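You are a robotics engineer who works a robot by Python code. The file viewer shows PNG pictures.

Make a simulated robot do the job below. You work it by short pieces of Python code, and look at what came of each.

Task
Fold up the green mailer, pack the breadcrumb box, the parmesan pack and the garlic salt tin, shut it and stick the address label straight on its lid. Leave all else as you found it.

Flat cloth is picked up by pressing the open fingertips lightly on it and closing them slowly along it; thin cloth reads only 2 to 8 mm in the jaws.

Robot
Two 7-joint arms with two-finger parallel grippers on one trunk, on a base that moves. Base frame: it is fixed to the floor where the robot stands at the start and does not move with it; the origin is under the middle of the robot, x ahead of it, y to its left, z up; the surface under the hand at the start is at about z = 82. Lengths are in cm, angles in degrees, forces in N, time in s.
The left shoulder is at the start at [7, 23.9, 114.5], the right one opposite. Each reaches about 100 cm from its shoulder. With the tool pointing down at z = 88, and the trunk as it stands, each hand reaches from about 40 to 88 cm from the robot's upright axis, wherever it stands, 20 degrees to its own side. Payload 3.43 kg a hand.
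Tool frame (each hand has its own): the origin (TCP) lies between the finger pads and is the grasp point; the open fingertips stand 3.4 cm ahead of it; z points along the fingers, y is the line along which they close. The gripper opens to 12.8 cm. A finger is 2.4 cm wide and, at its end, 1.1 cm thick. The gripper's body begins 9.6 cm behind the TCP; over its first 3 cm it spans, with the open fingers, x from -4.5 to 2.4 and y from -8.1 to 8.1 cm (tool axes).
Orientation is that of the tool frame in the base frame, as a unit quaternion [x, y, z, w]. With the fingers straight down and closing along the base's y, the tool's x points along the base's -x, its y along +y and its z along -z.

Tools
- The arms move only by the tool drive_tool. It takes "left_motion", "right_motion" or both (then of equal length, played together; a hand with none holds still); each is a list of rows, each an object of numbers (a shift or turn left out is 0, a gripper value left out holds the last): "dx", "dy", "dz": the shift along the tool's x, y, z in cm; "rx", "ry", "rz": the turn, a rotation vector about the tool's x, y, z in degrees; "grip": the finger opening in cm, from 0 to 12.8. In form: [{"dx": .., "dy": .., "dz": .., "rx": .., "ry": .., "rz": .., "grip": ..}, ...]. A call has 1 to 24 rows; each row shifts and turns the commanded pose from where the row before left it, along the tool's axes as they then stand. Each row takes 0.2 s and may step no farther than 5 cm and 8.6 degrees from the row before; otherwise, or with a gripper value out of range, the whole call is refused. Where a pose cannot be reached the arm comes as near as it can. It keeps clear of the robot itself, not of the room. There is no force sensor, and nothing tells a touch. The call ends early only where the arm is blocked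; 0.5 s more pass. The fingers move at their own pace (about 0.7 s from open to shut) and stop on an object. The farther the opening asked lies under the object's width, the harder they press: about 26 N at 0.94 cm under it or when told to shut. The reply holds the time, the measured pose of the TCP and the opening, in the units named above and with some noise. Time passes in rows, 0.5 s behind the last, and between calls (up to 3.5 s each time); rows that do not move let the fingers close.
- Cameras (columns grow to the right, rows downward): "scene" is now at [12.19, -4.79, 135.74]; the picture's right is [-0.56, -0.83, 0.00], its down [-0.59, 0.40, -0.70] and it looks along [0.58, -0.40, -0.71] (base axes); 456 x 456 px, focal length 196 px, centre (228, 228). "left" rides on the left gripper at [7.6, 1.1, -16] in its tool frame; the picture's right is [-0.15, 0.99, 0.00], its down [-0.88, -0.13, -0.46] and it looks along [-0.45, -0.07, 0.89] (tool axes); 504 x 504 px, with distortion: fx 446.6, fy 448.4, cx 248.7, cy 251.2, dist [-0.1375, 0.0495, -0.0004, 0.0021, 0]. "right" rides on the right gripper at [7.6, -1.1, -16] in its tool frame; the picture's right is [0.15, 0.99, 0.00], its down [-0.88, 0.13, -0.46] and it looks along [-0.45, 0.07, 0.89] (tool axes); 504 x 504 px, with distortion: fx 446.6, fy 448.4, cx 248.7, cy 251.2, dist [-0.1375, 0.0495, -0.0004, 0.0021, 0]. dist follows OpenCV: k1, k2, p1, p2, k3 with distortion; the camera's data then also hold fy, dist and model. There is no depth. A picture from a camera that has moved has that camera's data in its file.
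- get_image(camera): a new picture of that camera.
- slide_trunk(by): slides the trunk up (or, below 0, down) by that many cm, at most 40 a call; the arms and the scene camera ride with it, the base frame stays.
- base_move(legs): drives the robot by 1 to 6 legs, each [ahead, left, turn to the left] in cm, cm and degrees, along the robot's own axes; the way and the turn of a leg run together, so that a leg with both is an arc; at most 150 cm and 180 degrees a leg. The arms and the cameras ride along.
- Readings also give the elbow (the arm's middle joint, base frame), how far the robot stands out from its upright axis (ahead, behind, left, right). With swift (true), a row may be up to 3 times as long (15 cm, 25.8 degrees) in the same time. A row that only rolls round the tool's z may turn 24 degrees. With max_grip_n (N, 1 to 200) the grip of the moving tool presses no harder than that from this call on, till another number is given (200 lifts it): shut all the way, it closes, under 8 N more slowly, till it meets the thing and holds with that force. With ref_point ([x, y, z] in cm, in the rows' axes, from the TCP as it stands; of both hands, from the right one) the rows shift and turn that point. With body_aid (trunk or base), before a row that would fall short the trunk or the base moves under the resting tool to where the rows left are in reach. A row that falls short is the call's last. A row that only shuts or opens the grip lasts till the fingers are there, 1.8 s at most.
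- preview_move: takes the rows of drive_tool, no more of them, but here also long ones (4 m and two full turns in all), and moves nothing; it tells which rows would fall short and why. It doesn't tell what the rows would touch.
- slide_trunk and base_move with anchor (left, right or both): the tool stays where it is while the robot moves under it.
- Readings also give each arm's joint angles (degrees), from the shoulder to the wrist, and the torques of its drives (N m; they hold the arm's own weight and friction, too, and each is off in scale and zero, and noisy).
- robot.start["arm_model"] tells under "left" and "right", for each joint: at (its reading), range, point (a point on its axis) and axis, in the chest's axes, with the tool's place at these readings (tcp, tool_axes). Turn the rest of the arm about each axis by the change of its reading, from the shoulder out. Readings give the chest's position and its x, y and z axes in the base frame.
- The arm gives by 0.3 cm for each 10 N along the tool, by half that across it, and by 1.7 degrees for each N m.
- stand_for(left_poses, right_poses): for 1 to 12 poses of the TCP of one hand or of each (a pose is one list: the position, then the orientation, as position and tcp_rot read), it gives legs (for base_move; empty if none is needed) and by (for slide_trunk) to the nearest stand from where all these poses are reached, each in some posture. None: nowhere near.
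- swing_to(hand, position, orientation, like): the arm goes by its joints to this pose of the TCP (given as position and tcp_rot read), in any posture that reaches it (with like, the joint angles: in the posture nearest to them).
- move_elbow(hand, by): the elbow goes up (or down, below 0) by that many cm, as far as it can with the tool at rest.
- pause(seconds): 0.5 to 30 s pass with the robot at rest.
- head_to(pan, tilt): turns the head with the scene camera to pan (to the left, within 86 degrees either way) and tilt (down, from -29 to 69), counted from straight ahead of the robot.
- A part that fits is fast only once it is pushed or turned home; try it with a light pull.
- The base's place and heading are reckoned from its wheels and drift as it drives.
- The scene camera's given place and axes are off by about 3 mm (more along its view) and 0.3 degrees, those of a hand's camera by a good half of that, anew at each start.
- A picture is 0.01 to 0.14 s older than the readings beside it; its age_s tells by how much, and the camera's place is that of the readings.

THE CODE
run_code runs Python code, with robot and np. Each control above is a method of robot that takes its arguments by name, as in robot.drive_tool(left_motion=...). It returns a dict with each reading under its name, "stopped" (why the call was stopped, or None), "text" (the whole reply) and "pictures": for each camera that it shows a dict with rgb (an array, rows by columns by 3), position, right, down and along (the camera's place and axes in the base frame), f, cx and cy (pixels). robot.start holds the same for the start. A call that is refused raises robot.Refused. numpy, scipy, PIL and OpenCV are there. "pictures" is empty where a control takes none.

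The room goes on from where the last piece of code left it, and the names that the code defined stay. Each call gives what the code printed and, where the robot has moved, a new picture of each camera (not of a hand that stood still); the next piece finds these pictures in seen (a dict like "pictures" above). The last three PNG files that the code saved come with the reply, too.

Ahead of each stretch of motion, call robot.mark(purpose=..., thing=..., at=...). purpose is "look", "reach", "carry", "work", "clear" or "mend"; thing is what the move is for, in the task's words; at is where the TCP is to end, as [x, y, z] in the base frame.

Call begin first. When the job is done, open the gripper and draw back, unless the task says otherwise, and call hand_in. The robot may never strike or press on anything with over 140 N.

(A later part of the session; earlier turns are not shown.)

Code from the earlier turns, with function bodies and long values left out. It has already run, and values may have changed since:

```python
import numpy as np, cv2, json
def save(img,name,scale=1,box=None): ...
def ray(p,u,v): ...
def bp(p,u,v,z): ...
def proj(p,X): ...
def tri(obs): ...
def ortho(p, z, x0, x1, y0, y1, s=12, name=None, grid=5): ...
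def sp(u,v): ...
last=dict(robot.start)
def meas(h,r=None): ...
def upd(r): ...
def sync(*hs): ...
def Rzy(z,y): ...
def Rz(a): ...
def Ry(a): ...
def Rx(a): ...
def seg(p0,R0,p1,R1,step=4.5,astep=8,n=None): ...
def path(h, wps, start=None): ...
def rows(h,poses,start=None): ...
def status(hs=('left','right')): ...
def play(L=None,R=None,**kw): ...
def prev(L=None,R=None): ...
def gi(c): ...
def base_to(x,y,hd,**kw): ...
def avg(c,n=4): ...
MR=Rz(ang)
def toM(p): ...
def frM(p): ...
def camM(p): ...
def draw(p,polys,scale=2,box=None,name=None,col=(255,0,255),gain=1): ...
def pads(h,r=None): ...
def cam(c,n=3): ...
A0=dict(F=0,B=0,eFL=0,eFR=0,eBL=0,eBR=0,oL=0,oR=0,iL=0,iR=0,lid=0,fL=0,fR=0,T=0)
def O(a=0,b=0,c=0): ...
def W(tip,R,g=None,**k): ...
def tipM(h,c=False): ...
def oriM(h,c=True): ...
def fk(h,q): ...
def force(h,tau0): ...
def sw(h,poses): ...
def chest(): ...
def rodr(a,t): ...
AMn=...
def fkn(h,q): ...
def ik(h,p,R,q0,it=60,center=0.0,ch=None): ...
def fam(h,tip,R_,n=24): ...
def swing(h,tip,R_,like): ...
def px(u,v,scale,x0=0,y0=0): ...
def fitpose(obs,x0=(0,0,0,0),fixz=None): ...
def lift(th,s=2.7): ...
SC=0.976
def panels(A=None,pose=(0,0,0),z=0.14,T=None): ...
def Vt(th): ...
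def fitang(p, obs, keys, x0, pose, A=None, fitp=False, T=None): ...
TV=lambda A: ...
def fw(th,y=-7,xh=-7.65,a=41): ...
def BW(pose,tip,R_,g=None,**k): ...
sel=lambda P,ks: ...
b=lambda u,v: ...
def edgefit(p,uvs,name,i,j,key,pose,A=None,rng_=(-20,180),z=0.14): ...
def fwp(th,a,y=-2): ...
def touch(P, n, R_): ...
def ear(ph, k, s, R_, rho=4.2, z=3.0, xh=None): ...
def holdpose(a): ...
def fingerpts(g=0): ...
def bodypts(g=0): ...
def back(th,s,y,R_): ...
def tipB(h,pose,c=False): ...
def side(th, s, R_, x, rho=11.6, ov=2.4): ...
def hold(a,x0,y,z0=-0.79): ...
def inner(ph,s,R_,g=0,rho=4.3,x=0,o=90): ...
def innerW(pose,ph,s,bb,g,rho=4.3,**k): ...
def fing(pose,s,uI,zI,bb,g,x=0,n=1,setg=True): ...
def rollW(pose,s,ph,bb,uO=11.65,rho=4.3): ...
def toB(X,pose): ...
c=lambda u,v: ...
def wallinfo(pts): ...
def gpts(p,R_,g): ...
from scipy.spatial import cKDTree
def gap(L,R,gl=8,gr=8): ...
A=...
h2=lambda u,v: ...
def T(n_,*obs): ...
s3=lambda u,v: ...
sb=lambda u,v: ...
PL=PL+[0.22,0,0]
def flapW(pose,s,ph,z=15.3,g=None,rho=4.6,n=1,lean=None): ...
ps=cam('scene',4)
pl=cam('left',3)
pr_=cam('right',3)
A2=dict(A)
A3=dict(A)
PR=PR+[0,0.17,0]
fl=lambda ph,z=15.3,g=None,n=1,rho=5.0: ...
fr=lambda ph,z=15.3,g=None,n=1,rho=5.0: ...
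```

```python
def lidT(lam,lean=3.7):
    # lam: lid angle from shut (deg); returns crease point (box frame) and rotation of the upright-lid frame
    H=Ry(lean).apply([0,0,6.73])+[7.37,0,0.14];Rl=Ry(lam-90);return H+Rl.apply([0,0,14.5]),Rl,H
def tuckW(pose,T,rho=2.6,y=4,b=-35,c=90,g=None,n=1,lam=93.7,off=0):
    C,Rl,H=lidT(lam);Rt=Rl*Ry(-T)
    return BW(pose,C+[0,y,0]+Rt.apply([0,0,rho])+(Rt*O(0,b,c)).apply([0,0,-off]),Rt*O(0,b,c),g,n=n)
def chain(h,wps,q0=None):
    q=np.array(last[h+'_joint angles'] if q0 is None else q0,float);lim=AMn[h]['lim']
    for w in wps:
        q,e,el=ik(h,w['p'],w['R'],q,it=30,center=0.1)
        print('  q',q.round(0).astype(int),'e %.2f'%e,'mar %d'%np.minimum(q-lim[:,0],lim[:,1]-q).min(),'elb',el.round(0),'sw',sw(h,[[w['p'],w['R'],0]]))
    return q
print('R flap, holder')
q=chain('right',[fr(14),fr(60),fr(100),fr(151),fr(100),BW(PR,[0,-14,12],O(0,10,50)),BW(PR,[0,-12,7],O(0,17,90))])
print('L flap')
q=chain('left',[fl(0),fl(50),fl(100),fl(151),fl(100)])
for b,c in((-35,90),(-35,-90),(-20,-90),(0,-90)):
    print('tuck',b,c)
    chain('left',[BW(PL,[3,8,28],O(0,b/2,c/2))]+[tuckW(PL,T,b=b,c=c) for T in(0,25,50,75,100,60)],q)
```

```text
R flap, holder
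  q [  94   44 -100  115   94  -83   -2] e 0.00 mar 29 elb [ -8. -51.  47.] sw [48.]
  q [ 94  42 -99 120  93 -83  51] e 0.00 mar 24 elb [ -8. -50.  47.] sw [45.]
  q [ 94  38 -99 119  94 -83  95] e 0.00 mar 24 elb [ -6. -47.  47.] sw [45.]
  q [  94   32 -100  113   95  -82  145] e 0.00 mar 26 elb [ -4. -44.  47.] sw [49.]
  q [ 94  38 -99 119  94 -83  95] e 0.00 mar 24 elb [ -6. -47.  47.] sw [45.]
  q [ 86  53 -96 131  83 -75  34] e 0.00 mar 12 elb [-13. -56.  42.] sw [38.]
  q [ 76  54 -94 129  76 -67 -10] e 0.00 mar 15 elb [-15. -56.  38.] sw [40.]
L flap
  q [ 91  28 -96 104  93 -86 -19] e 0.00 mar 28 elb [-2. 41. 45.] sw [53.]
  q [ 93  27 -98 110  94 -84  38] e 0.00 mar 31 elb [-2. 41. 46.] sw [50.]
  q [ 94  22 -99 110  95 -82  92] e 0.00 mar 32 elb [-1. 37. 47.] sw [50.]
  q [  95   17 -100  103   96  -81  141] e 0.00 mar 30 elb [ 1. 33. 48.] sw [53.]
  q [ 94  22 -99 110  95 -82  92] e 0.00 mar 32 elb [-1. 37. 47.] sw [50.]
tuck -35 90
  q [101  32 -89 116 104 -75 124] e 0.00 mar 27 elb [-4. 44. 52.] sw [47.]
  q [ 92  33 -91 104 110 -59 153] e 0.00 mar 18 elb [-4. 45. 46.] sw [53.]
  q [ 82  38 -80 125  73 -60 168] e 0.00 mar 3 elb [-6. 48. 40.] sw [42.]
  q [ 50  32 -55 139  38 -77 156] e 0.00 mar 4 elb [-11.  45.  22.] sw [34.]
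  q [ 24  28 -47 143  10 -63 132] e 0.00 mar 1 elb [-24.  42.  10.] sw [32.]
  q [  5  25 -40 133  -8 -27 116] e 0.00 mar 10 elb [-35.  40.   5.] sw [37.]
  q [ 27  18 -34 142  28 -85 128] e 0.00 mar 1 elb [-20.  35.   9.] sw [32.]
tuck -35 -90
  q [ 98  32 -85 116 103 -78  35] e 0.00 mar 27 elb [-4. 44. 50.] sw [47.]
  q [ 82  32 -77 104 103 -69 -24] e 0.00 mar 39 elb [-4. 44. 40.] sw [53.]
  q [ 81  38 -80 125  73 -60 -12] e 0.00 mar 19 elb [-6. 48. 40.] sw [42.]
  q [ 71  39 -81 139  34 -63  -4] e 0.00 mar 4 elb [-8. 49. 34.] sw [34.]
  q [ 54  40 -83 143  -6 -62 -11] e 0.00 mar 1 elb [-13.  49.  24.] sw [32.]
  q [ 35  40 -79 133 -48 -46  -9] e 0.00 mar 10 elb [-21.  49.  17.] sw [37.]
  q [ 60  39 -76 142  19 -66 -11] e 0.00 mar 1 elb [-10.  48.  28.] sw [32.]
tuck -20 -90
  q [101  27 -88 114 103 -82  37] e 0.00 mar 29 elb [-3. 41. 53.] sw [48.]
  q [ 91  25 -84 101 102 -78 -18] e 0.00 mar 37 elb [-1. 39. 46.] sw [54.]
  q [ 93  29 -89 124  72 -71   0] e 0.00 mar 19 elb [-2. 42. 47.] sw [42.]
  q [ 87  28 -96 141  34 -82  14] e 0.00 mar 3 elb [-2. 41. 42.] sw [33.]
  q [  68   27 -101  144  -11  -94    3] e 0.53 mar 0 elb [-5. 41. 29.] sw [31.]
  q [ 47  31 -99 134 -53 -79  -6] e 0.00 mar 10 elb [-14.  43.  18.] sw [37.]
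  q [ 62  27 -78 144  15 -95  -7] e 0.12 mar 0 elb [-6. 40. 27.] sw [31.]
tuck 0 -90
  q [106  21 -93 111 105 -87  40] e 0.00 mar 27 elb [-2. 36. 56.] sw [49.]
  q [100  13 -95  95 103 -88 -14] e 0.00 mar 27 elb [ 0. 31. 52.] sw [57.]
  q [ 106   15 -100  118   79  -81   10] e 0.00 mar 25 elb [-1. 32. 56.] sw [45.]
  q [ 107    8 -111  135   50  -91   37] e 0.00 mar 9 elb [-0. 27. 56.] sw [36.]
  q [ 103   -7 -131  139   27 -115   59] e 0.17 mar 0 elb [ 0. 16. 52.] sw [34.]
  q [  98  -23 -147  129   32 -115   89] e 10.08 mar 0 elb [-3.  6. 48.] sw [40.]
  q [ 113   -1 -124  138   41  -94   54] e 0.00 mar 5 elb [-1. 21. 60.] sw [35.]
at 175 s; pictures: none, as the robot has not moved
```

```python
print(last['trunk travel left (down, up)'],last['stands out'])
def vgeo(lam,T,d1,d2,lean=3.7):
    C,Rl,H=lidT(lam,lean);l=np.radians(lam);t=np.radians(T-lam)
    uL=np.array([np.cos(l),0,-np.sin(l)]);nL=np.array([np.sin(l),0,np.cos(l)])
    uT=np.array([-np.cos(t),0,-np.sin(t)]);nT=np.array([-np.sin(t),0,np.cos(t)])
    P1=C+d1*uL+0.14*nL;P2=C+d2*uT+0.14*nT;d=P1-P2
    return (P1+P2)/2,np.degrees(np.arctan2(d[2],d[0])),np.linalg.norm(d),C+6.15*uT
def vW(pose,lam,T,d1,d2,y=1,c=-90,n=1,setg=True,lean=3.7):
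    m,a,g,tt=vgeo(lam,T,d1,d2,lean);return BW(pose,m+[0,y,0],O(a,0,c),g if setg else None,n=n)
def chain2(h,wps,q0,back=0,up=0,left=0):
    cp,cR=chest();ch=(cp+MR.apply([-back,left,up]),cR);q=np.array(q0,float);lim=AMn[h]['lim'];out=[]
    for w in wps:
        q,e,el=ik(h,w['p'],w['R'],q,it=30,center=0.1,ch=ch);m=np.minimum(q-lim[:,0],lim[:,1]-q)
        out.append('%d(j%d)%s'%(m.min(),m.argmin()+1,'!' if e>0.15 else ''))
    return ' '.join(out),q
for x in[(93,88,1.5,4.4),(70,92,2.5,4.2),(45,98,3.5,4),(24,101,4,3.8)]: print(x,[np.round(t,1) for t in vgeo(*x)])
seqs={'flap':[fl(0),fl(75),fl(151),fl(100)],
'tuck':[BW(PL,[3,8,28],O(0,-17,-45))]+[tuckW(PL,T,b=-35,c=-90) for T in(0,25,50,75,95,60)],
'V':[BW(PL,[2,3,28],O(20,-15,-90))]+[vW(PL,*x) for x in[(93,88,1.5,4.4),(70,92,2.5,4.2),(45,98,3.5,4),(24,101,4,3.8)]]+[BW(PL,[-5,1,7],O(10,0,-90))],
'label':[W([-6,20,14],O(45,0,-90)),W([-6,33,8],O(80,0,-90)),W([-0.5,33,7.2],O(85,0,-90)),W([-6,20,12],O(75,0,-90)),BW(PL,[-4,0,9],O(70,0,-90))]}
for back,up in((0,0),(0,8),(6,0),(6,5),(10,0),(14,0)):
    print('back',back,'up',up);q=last['left_joint angles']
    for k,s in seqs.items():
        t,q=chain2('left',s,q,back,up);print('   ',k,t)
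    print('    R',chain2('right',[fr(14),fr(100),fr(151),BW(PR,[0,-12,7],O(0,17,90))],last['right_joint angles'],back,up)[0])
```

```text
[-74.6, 19.4] [64.0, 29.9, 47.6, 58.6]
(93, 88, 1.5, 4.4) [array([ 6.4,  0. , 20.8]), np.float64(-24.6), np.float64(4.9), array([ 2.4,  0. , 21.9])]
(70, 92, 2.5, 4.2) [array([ 1.4,  0. , 18.6]), np.float64(-9.9), np.float64(5.0), array([-2.9,  0. , 18.2])]
(45, 98, 3.5, 4) [array([-2.4,  0. , 14.4]), np.float64(8.2), np.float64(5.1), array([-6.1,  0. , 12.2])]
(24, 101, 4, 3.8) [array([-4.1,  0. , 10.2]), np.float64(24.8), np.float64(5.2), array([-6.8,  0. ,  6.8])]
back 0 up 0
    flap 28(j6) 31(j6) 30(j7) 32(j6)
    tuck 28(j4) 39(j4) 19(j4) 4(j4) 1(j4) 8(j4) 1(j4)
    V 13(j4) 16(j6) 30(j6) 21(j4) 11(j4) 19(j4)
    label 0(j4)! 5(j4) 13(j4) 0(j4)! 13(j4)
    R 29(j4) 24(j4) 26(j7) 15(j4)
back 0 up 8
    flap 32(j6) 31(j6) 30(j6) 32(j6)
    tuck 26(j4) 40(j4) 20(j4) 8(j4) 9(j4) 18(j4) 7(j4)
    V 12(j4) 18(j6) 31(j6) 24(j4) 16(j4) 24(j4)
    label 0(j4)! 19(j4) 27(j4) 7(j4) 24(j4)
    R 31(j4) 26(j4) 27(j7) 20(j4)
back 6 up 0
    flap 27(j6) 30(j6) 31(j6) 30(j6)
    tuck 34(j6) 42(j6) 30(j4) 14(j4) 10(j4) 16(j4) 11(j4)
    V 23(j4) 12(j6) 27(j6) 30(j4) 18(j4) 27(j4)
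    label 0(j4)! 9(j4) 18(j4) 0(j4)! 17(j4)
    R 30(j6) 32(j6) 32(j6) 25(j4)
back 6 up 5
    flap 30(j6) 30(j6) 30(j6) 31(j6)
    tuck 36(j6) 44(j6) 30(j4) 16(j4) 14(j4) 21(j4) 14(j4)
    V 22(j4) 14(j6) 29(j6) 32(j4) 21(j4) 30(j4)
    label 0(j4)! 17(j4) 26(j4) 6(j4) 23(j4)
    R 33(j6) 32(j6) 32(j6) 28(j4)
back 10 up 0
    flap 27(j6) 29(j6) 30(j6) 29(j6)
    tuck 33(j6) 39(j6) 38(j4) 21(j4) 16(j4) 21(j4) 18(j4)
    V 30(j4) 8(j6) 25(j6) 34(j2) 24(j4) 33(j4)
    label 0(j4)! 12(j4) 21(j4) 2(j4) 20(j4)
    R 30(j6) 31(j6) 31(j6) 33(j4)
back 14 up 0
    flap 26(j6) 28(j6) 28(j6) 28(j6)
    tuck 31(j6) 36(j6) 46(j4) 29(j4) 23(j4) 28(j4) 25(j4)
    V 33(j6) 2(j6)! 21(j6) 33(j6) 30(j4) 35(j2)
    label 2(j4) 16(j4) 26(j4) 6(j4) 24(j6)
    R 29(j6) 30(j6) 30(j6) 40(j4)
at 175 s; pictures: none, as the robot has not moved
```

```python
robot.mark(purpose='reach',thing="mailer's lid side flaps",at=list(map(float,fr(14)['p'])))
r=upd(robot.slide_trunk(by=10,anchor='both'));print(r['stopped'],r['time_s']);status();sync()
pl=cam('left',3);pr_=cam('right',3)
A2=dict(A);A2['B']=86.3
draw(pl,sel(panels(A2,PL),['fL','lid','T','oL','F']),4,(150,110,350,330),'l.png',gain=1.5)
A3=dict(A);A3['B']=85.9;A3['fR']=14
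draw(pr_,sel(panels(A3,PR),['fR','lid','T','oR','F']),4,(150,110,350,330),'r.png',gain=1.8)
print(tipB('left',PL),tipB('right',PR))
```

```text
None 176.7
left p [ 53.53 -45.79 107.89] err [ 0.06 -0.09 -0.02] aerr [ 0.2 -0.3  0.2] g 4.0 q [86.9, 28.0, -93.5, 104.3, 88.5, -86.9, -18.2] tau [25.14, 0.62, 12.18, 0.75, 0.19, -0.04, 0.1] elb [51.55, -12.48, 134.7]
right p [ 42.07 -73.52 107.84] err [-0.06  0.13 -0.14] aerr [-0.3  0.  -0.1] g 4.04 q [94.5, 42.9, -104.4, 115.8, 90.6, -79.2, 1.9] tau [29.65, -1.02, 8.76, 0.52, -0.4, 0.36, 0.25] elb [22.44, -99.73, 138.54]
[ 8.64170463 14.99032042 22.44397591] [  7.27399342 -14.96601119  22.39441584]
at 177 s; pictures: scene, l.png, r.png
```

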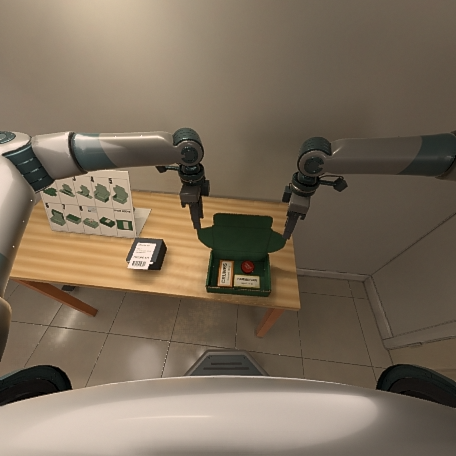

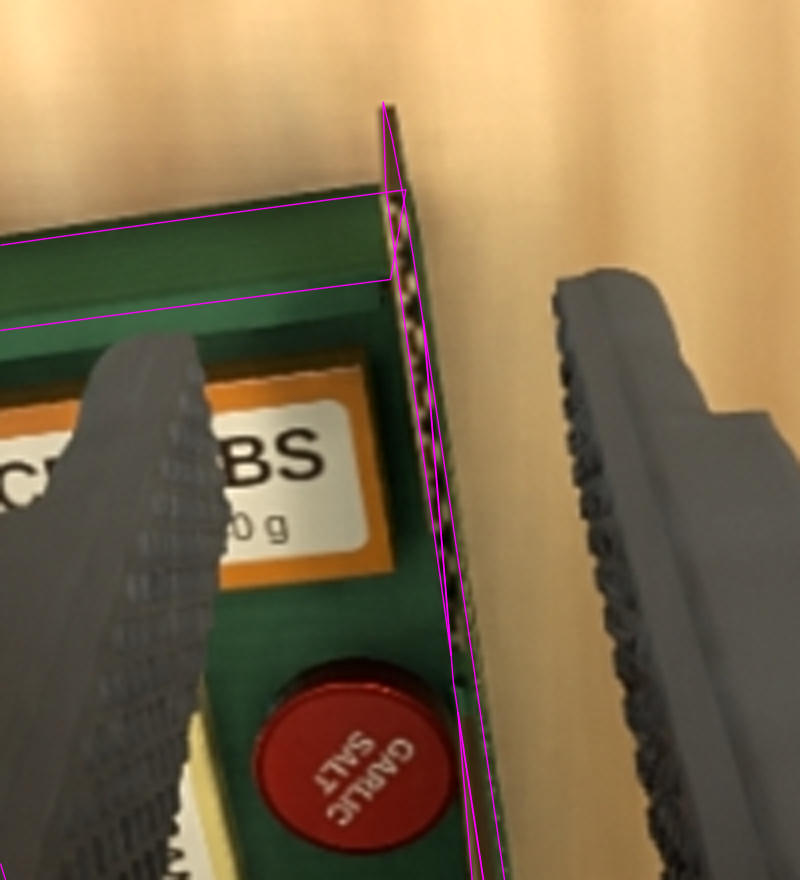

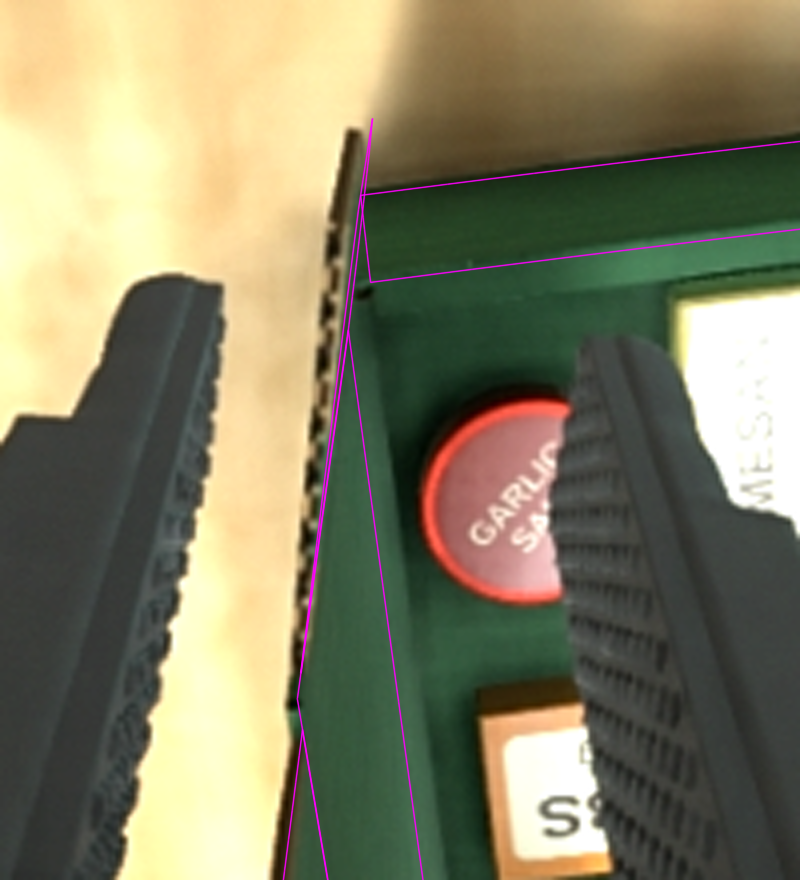

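```python
PR=PR+[0.12,0.05,0]
Ld=path('left',[fl(0,18.5,2.0),fl(0,15.3,1.2),dict(n=1)])
Rd=path('right',[fr(12.5,18.5,2.0),fr(12.5,15.3,1.2),dict(n=1)])
Ld=Ld[:2]+[[Ld[1][0],Ld[1][1],0.0]];Rd=Rd[:2]+[[Rd[1][0],Rd[1][1],0.0]]
Rt=path('right',[fr(a) for a in np.linspace(12.5,151,18)[1:]],start=Rd[-1][:2])
print(gap(Ld,Rd+Rt,0.3,0.3))
pr=prev(Ld,Rd+Rt)
if 'every row' in pr['text']:
    robot.mark(purpose='reach',thing="mailer's lid side flaps",at=list(map(float,Rd[-1][0])))
    r=play(Ld,Rd,max_grip_n=16)
    if not r['stopped'] and last['left_grip_width']<0.5 and last['right_grip_width']<0.5:
        robot.mark(purpose='work',thing="mailer's right lid flap",at=list(map(float,Rt[-1][0])))
        r=play(None,Rt)
ps=cam('scene',4);pl=cam('left',3);pr_=cam('right',3)
A3=dict(A);A3['B']=86.3;A3['fR']=151
draw(ps,sel(panels(A3,PL+[0.1,0.4,0]),['fR','fL','lid','T','oR','oL','F']),7,(185,190,305,305),'s.png',gain=1.8)
draw(pl,sel(panels(A3,PL),['fL','lid','T','oL','F']),2,None,'l.png',gain=1.5)
draw(pr_,sel(panels(A3,PR),['fR','lid','T','oR','F']),2,None,'r.png',gain=1.8)
```

```text
[20.4 20.4 20.4 19.5 18.7 17.9 17.1 16.5 15.9 15.5 15.1 14.9 14.4 13.5
 12.7 12.1 10.8  9.   7.6  6.8]
every row is in reach
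left p [ 53.45 -45.12 100.62] err [-0.01  0.15 -0.09] aerr [0.2 0.2 0.1] g 0.25 q [80.5, 27.9, -95.9, 101.9, 83.0, -82.9, -19.8] tau [25.23, 2.03, 12.21, 0.53, 0.29, -0.55, 0.05] elb [51.18, -12.64, 130.17]
right p [ 42.24 -73.94 100.95] err [ 0.   -0.03  0.17] aerr [0.  0.  0.5] g 0.21 q [87.4, 42.1, -106.2, 112.0, 85.1, -75.0, -3.0] tau [29.62, -0.05, 8.63, 0.77, -0.16, 0.28, 0.17] elb [22.61, -99.52, 134.46]
right p [ 43.75 -64.89 101.01] err [-0.33 -0.15  0.13] aerr [-0.1  0.1  0.5] g 0.6 q [83.3, 31.6, -100.5, 110.6, 83.5, -79.5, 144.8] tau [33.24, -1.18, 11.8, 0.29, -1.31, 2.07, 0.55] elb [28.33, -93.95, 131.76]
at 183 s; pictures: scene, right, left, s.png, l.png, r.png
```

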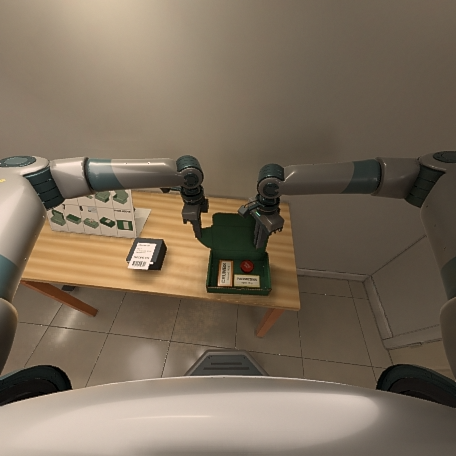

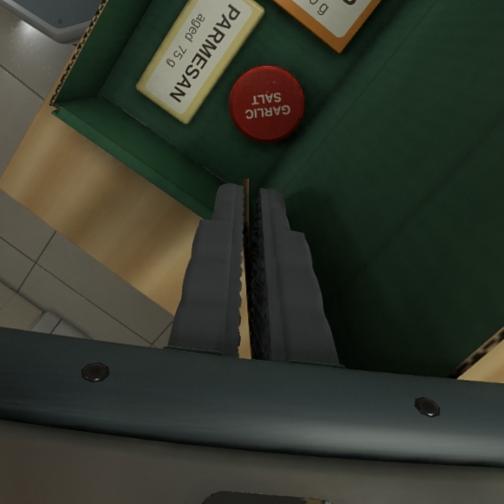

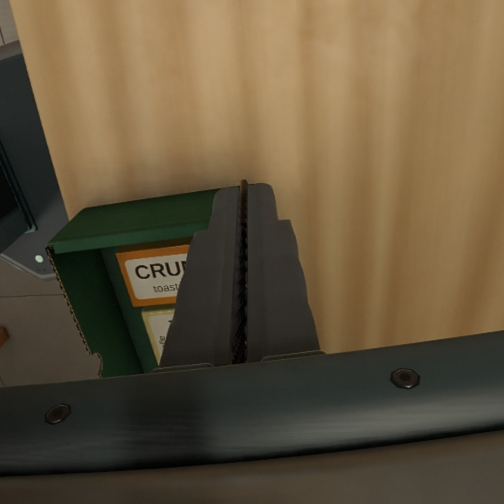

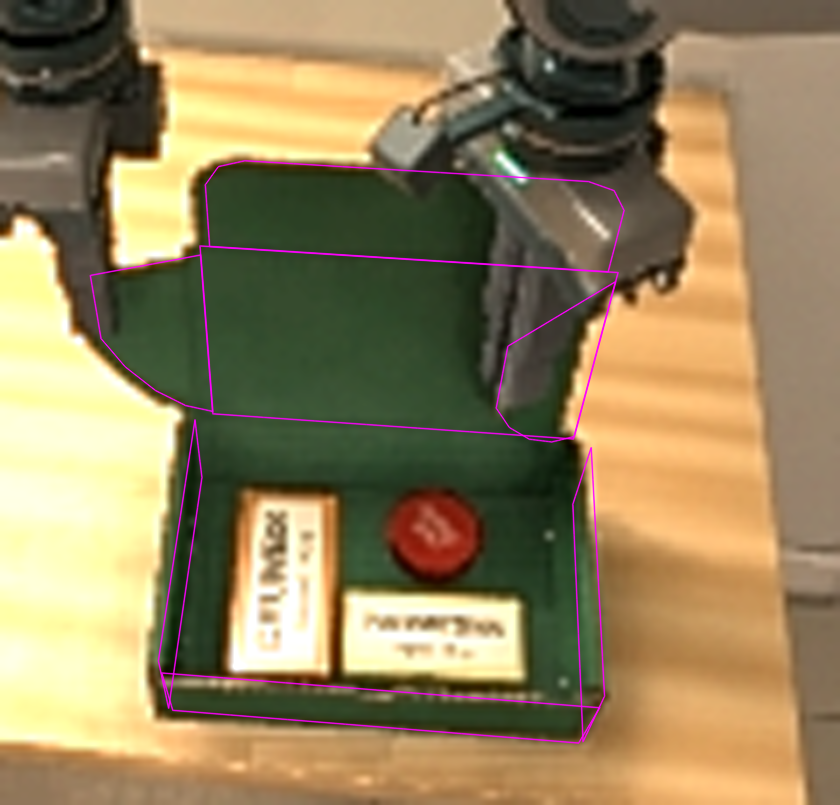

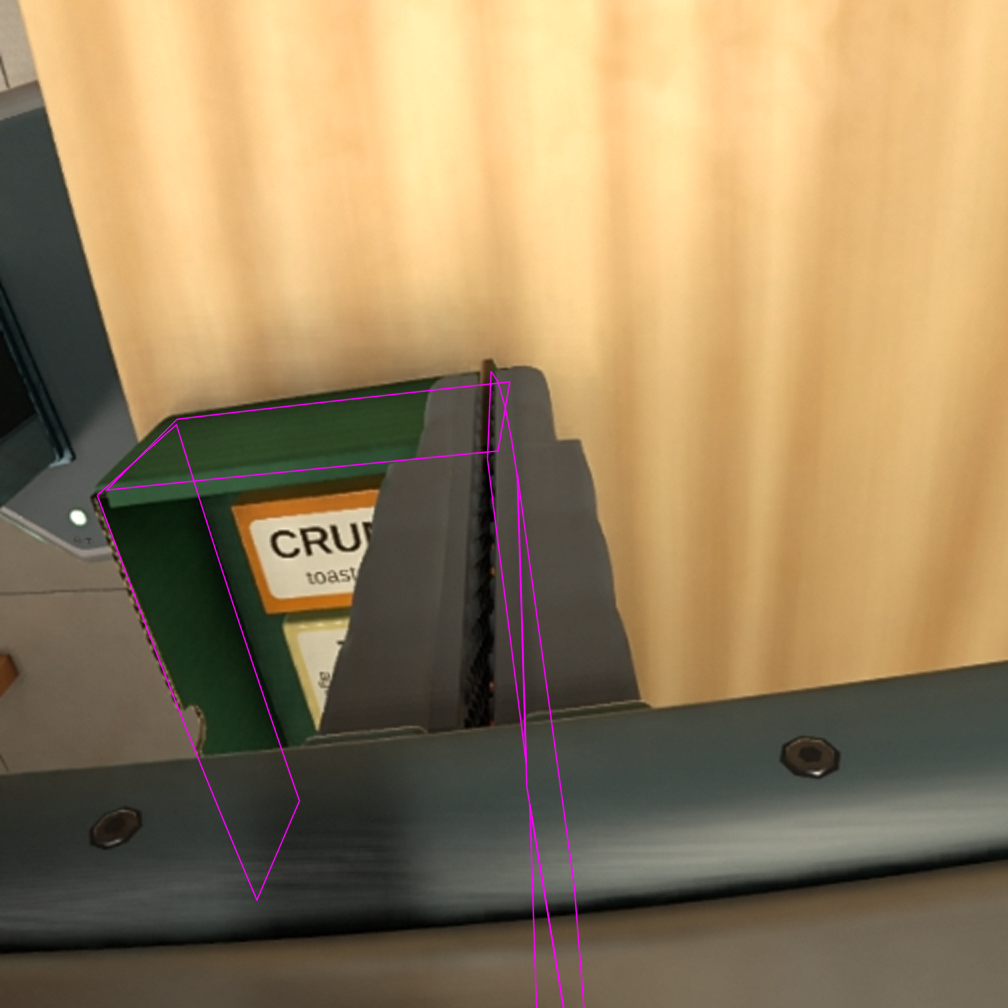

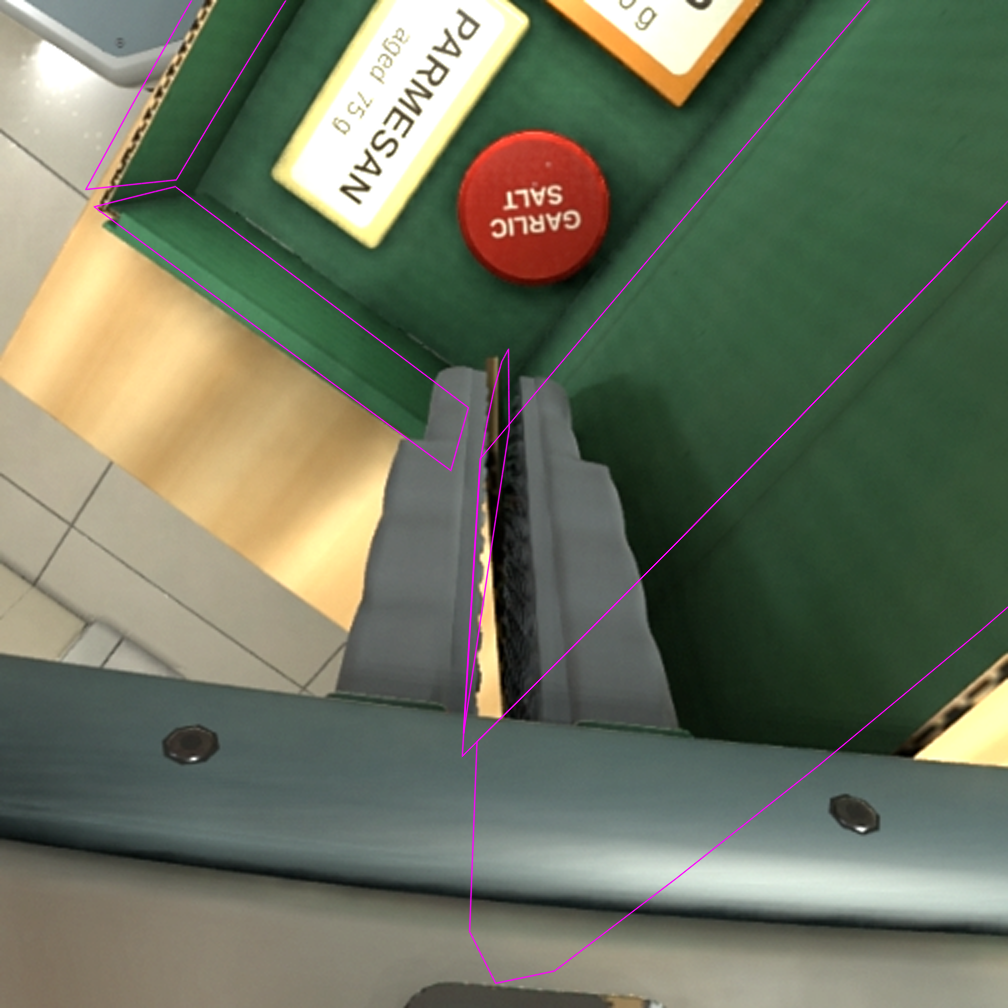

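```python
draw(pr_,[],5,(190,150,330,370),'r.png',gain=2.2)
draw(pr_,[],2,None,'r2.png',gain=3.2)
status(); print(tipB('left',PL),tipB('right',PR),tipB('right',PR,True))
```

```text
left p [ 53.48 -44.83 100.6 ] err [ 0.02  0.44 -0.11] aerr [0.2 0.3 0.7] g 0.26 q [80.4, 28.2, -95.9, 101.6, 83.1, -82.9, -19.8] tau [23.81, -3.58, 12.91, 4.41, 1.51, 0.81, 0.05] elb [51.08, -12.03, 130.03]
right p [ 43.75 -64.89 101.01] err [-0.33 -0.15  0.13] aerr [-0.1  0.1  0.5] g 0.6 q [83.3, 31.6, -100.5, 110.6, 83.5, -79.5, 144.8] tau [33.24, -1.18, 11.8, 0.29, -1.31, 2.07, 0.55] elb [28.33, -93.95, 131.76]
[ 8.19715737 15.86386486 15.15844073] [ 5.77245947 -6.32372412 15.56919336] [ 6.03605682 -6.06690146 15.43451551]
at 183 s; pictures: r.png, r2.png
```

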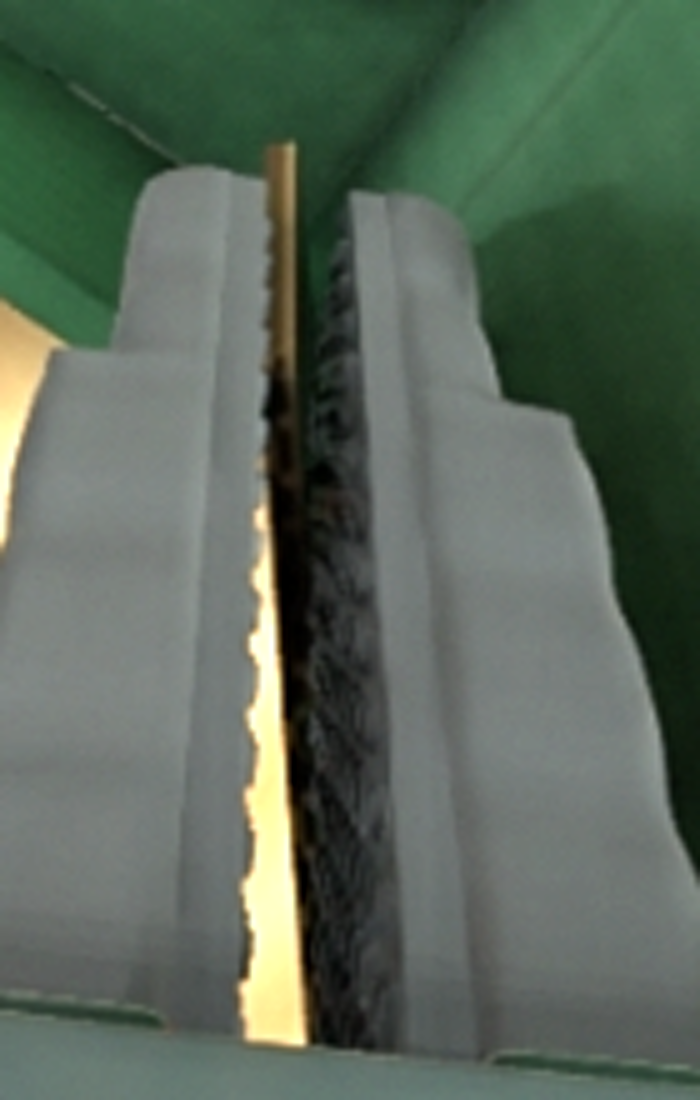

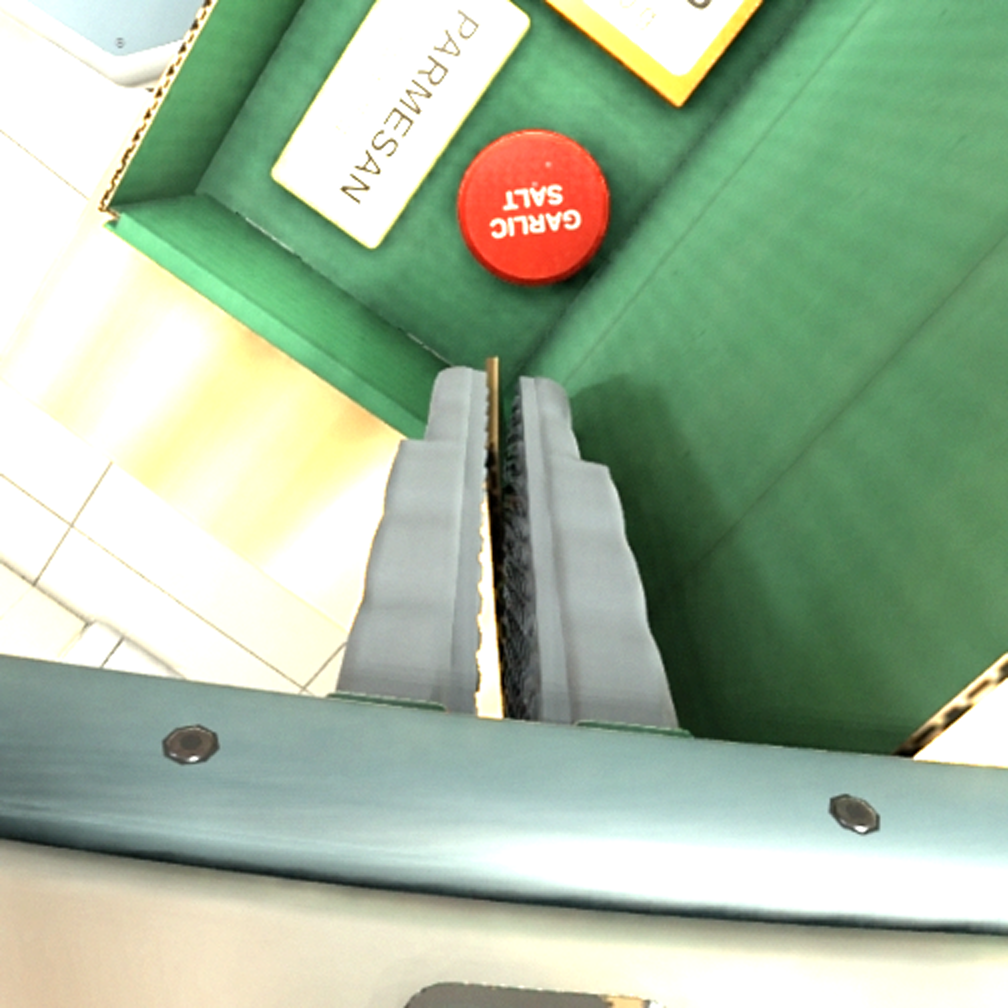

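```python
r=play(None,path('right',[fr(152,n=1),dict(n=2)]),max_grip_n=200)
status(['left'])
pr_=cam('right',3)
A3['fR']=152
draw(pr_,sel(panels(A3,PR),['fR','lid','T','oR','F']),2,None,'r.png',gain=2.2)
```

```text
right p [ 43.79 -64.86 101.01] err [-0.37 -0.13  0.14] aerr [-0.1  0.2  0.8] g 0.6 q [83.2, 31.4, -100.4, 110.4, 83.6, -79.7, 145.6] tau [33.95, -2.76, 12.43, -0.31, -1.07, 2.26, 0.64] elb [28.52, -93.73, 131.67]
left p [ 53.53 -44.83 100.57] err [ 0.07  0.44 -0.14] aerr [0.1 0.2 0.8] g 0.26 q [80.4, 28.3, -95.9, 101.6, 83.0, -82.9, -19.8] tau [23.19, -4.58, 12.54, 4.09, 1.9, 0.84, -0.06] elb [51.08, -12.03, 130.03]
at 184 s; pictures: scene, r.png
```

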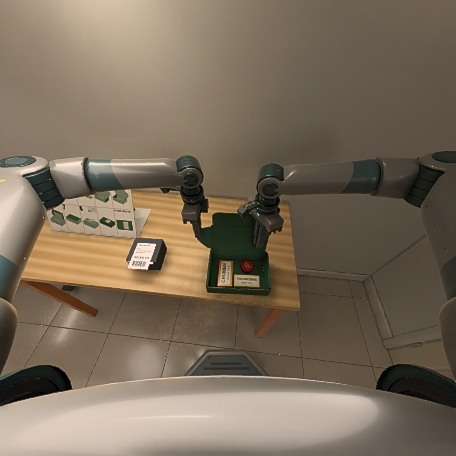

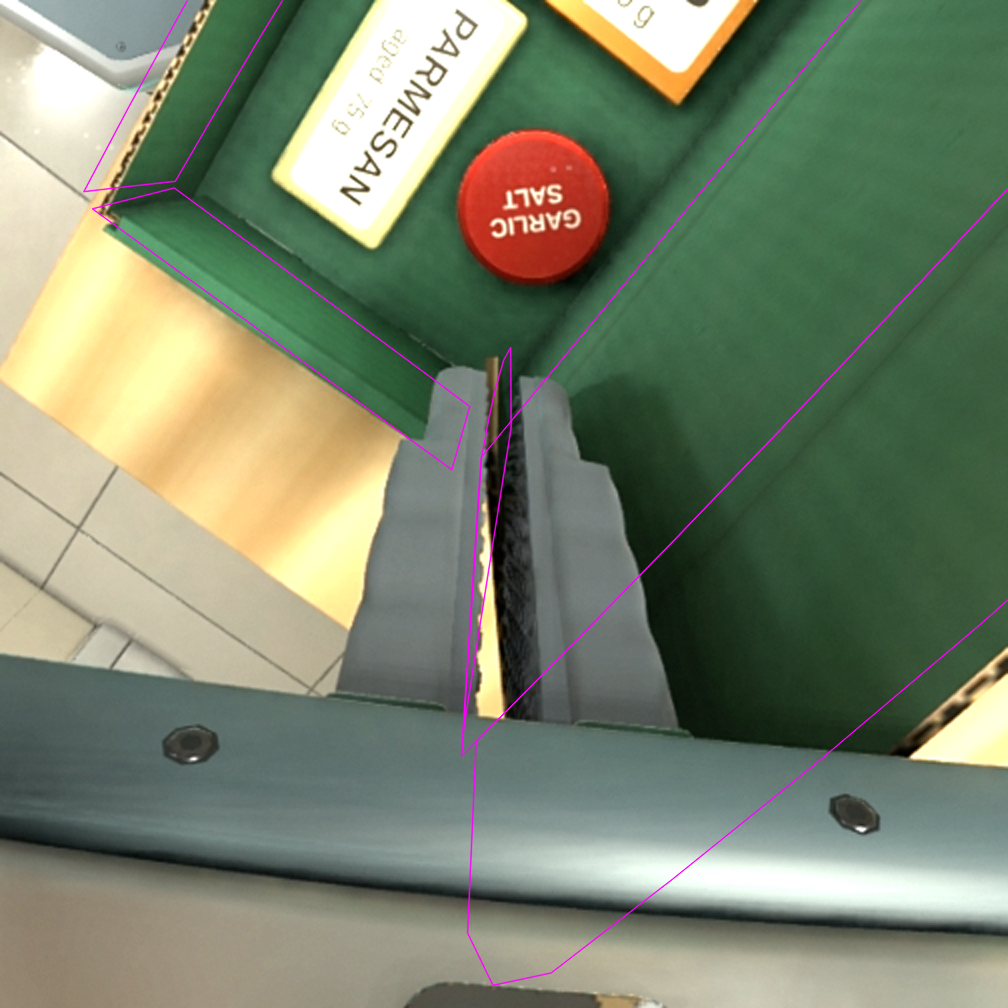

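```python
r=play(None,path('right',[dict(g=0,n=1)]),max_grip_n=200)
print(r['text'][:600])
status(['left'])
```

```text
right p [ 43.79 -64.87 101.01] err [-0.37 -0.14  0.14] aerr [-0.1  0.2  0.9] g 0.6 q [83.2, 31.4, -100.4, 110.4, 83.6, -79.7, 145.6] tau [33.32, -2.94, 12.02, -0.26, -1.38, 2.66, 0.57] elb [28.52, -93.73, 131.67]
time_s: 184.3
left_position: [53.52, -44.83, 100.58]
left_tcp_rot: [0.813, 0.582, -0.02, -0.028]
left_grip_width: 0.26
left_joint angles: [80.4, 28.3, -95.9, 101.6, 83.0, -82.9, -19.8]
left_joint torques: [23.68, -3.8, 12.3, 4.69, 1.77, 1.07, -0.1]
left_elbow: [51.08, -12.03, 130.03]
right_position: [43.79, -64.87, 101.01]
right_tcp_rot: [0.647, 0.762, -0.015, -0.034]
right_grip_width: 0.6
right_joint angles: [83.2, 31.4, -100.4, 110.4, 83.6, -79.7, 145.6]
right_joint torques: [33.32, -2.94, 12.02, -0.26, -1.38, 2.66, 0.57]
right_elbow: [28.52, -93.73, 131.67]
right joints allow a turn about t
left p [ 53.52 -44.83 100.58] err [ 0.06  0.44 -0.13] aerr [0.1 0.2 0.8] g 0.26 q [80.4, 28.3, -95.9, 101.6, 83.0, -82.9, -19.8] tau [23.68, -3.8, 12.3, 4.69, 1.77, 1.07, -0.1] elb [51.08, -12.03, 130.03]
at 184 s; pictures: scene
```

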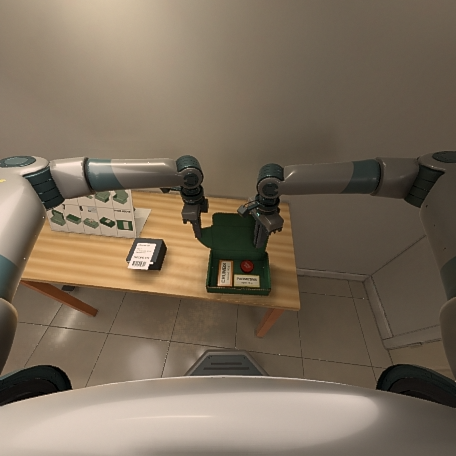

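```python
Rb=path('right',[fr(a) for a in np.linspace(152,96,8)[1:]]+[dict(g=2.6,n=1)])
robot.mark(purpose='work',thing="mailer's right lid flap",at=list(map(float,Rb[-1][0])))
r=play(None,Rb);status(['left'])
pr_=cam('right',3);pl=cam('left',3);ps=cam('scene',4)
A3['fR']=96
draw(pr_,sel(panels(A3,PR),['fR','lid','T','oR','F']),2,None,'r.png',gain=2.2)
draw(pl,sel(panels(A3,PL),['fL','lid','T','oL','F']),2,None,'l.png',gain=1.5)
```

```text
right p [ 40.26 -67.59 101.13] err [-0.13 -0.07  0.07] aerr [-0.  -0.1  0.5] g 2.61 q [85.1, 36.9, -103.4, 117.2, 82.7, -77.6, 91.4] tau [31.34, 0.58, 8.32, 0.98, -0.11, 0.3, 0.18] elb [25.7, -96.93, 132.74]
left p [ 53.27 -45.18 100.64] err [-0.19  0.09 -0.07] aerr [0.2 0.2 0.3] g 0.24 q [81.1, 27.9, -96.7, 101.9, 83.4, -82.4, -19.7] tau [25.28, 0.39, 11.99, 1.46, 0.27, -0.28, 0.16] elb [51.15, -12.29, 130.29]
at 186 s; pictures: scene, right, r.png, l.png
```

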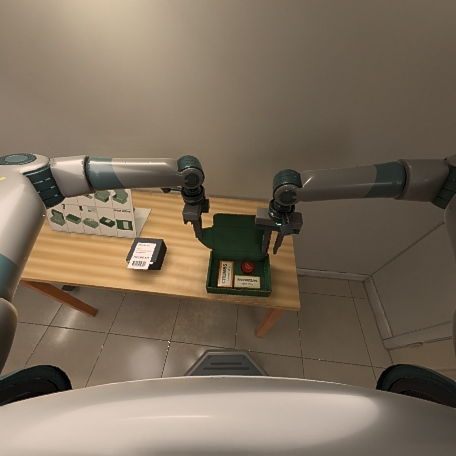

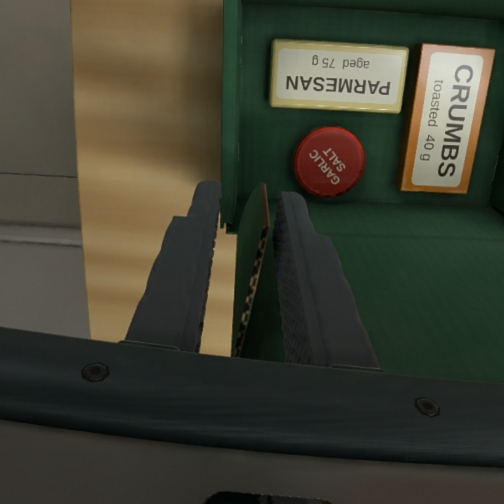

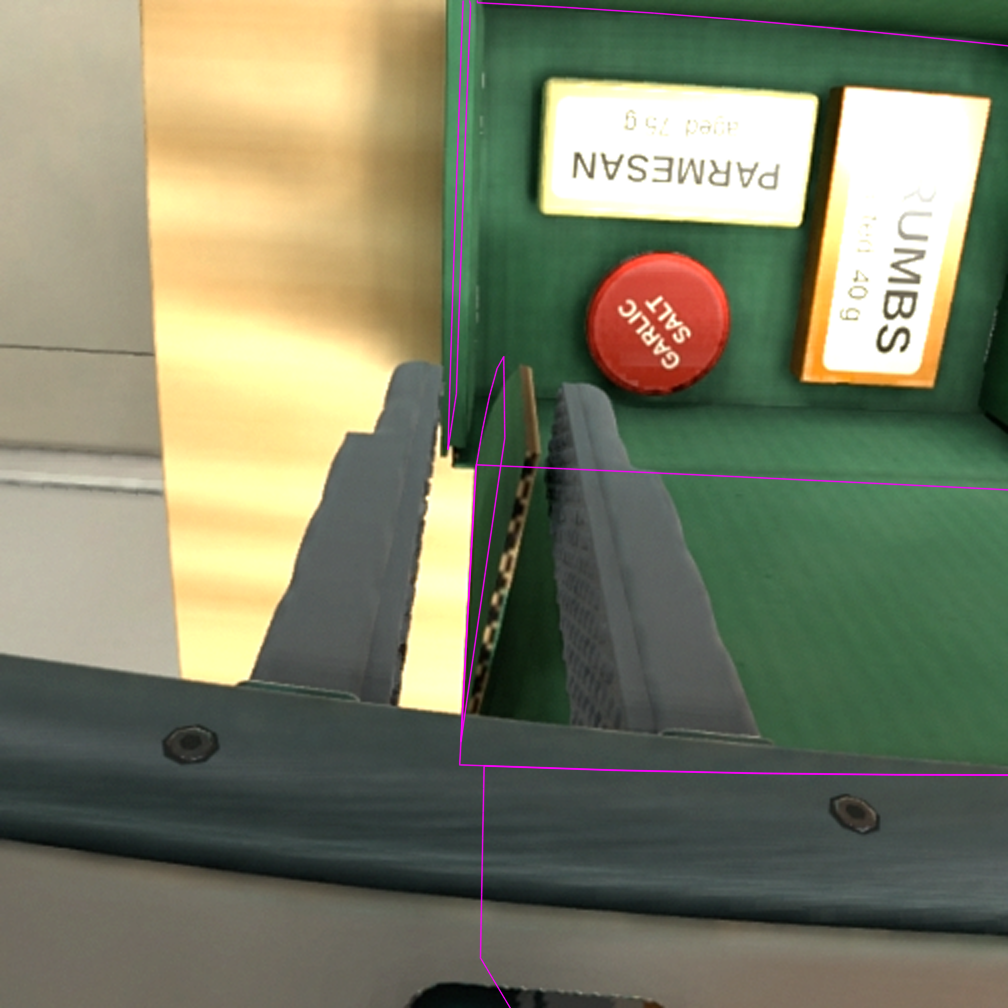

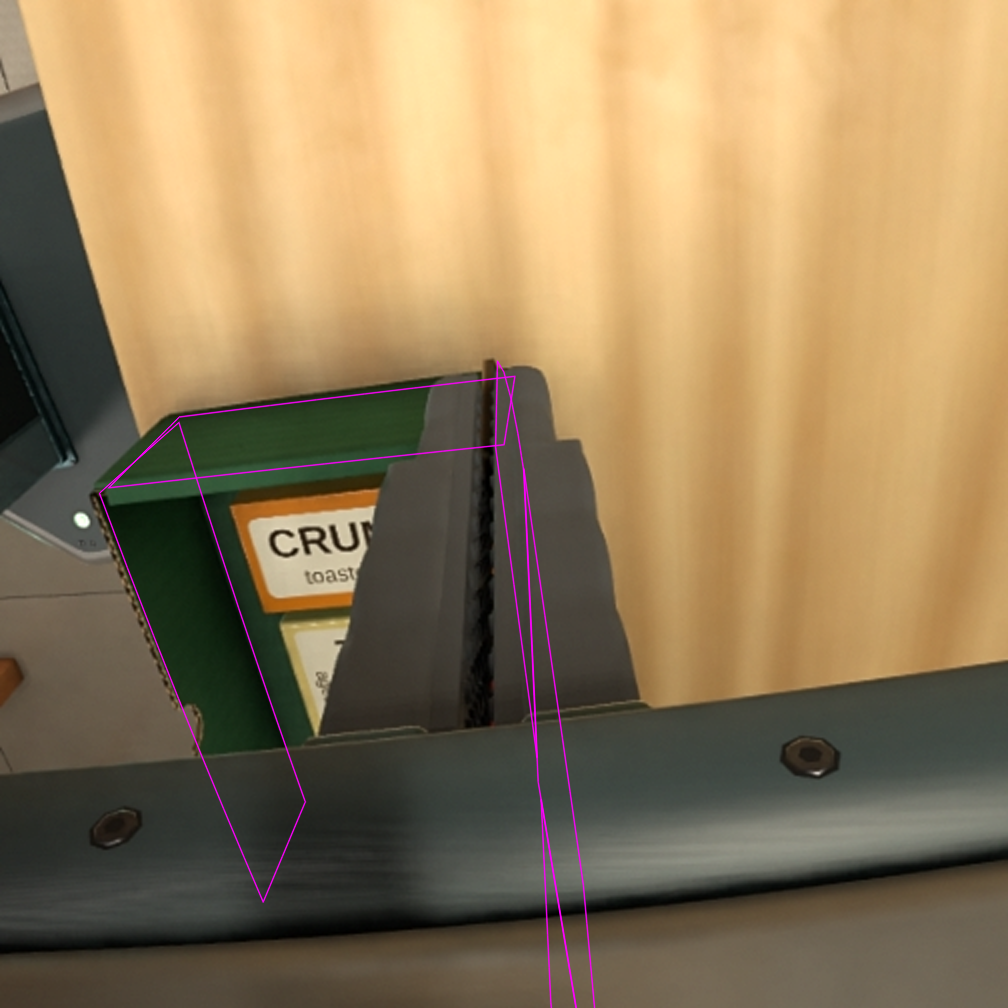

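```python
fitang(pr_,[('fR',5,np.array(px(533,457,2,0,0))),('fR',4,np.array(px(527,367,2,0,0)))],['fR'],[100],PR,A3)
def boxpts(A_,pose,keys=None,d=0.5):
    out=[]
    for k,v in panels(A_,pose).items():
        if k.startswith('slot') or (keys and k not in keys): continue
        c=v[:-1].mean(0)
        for a,b in zip(v[:-1],v[1:]):
            e=np.linspace(a,b,int(np.linalg.norm(b-a)/d)+2)
            for t in np.linspace(0,1,14)[:-1]: out.append(e*(1-t)+c*t)
    return np.concatenate(out)
def clr(poses,A_,pose,g0,keys=None):
    T=cKDTree(boxpts(A_,pose,keys));g=g0;out=[]
    for p,R_,gg in poses:
        if gg is not None: g=gg
        X=np.array([toM(x) for x in p+R_.apply(np.r_[fingerpts(g),bodypts(g)]+[0,0,3.4])])
        out.append(T.query(X)[0].min()-0.14)
    return np.round(out,1)
A3['fR']=103
Rm=path('right',[BW(PR,[0.3,-10.2,15.5],Ry(3)*O(0,0,-3),n=1),BW(PR,[-0.8,-13,15],O(0,4,18),n=3),BW(PR,[-0.5,-14,12.5],O(0,10,55),9,n=5),BW(PR,[0,-12.5,9.0],O(0,17,90),n=5)])
print(clr(Rm,A3,PR,2.6),gap(None,Rm,0.3,9))
pr=prev(None,Rm)
if 'every row' in pr['text']:
    robot.mark(purpose='reach',thing="mailer's right wall (to hold the box)",at=list(map(float,Rm[-1][0])))
    r=play(None,Rm)
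pr_=cam('right',3)
draw(pr_,sel(panels(A3,PR),['fR','lid','T','oR','iR','F','B']),2,None,'r.png',gain=2.0)
```

```text
{'fR': np.float64(102.3)}  res [ 1.7 -6.7  0.7 -2.9]
[0.9 1.5 2.2 3.2 4.  4.5 5.  5.5 5.8 5.  4.1 3.2 2.3 1.4] [14.7 15.5 16.3 17.3 17.7 18.2 19.  19.8 20.9 21.6 22.4 23.2 23.6 23.6]
every row is in reach
right p [ 35.6  -69.66  94.36] err [-0.07 -0.02  0.06] aerr [ 0.2 -0.2  0.1] g 9.03 q [82.5, 50.0, -115.7, 124.3, 68.6, -50.3, -6.3] tau [24.91, 0.52, 7.42, 1.82, -0.32, 0.81, 0.15] elb [17.16, -102.56, 131.11]
at 190 s; pictures: scene, right, r.png
```

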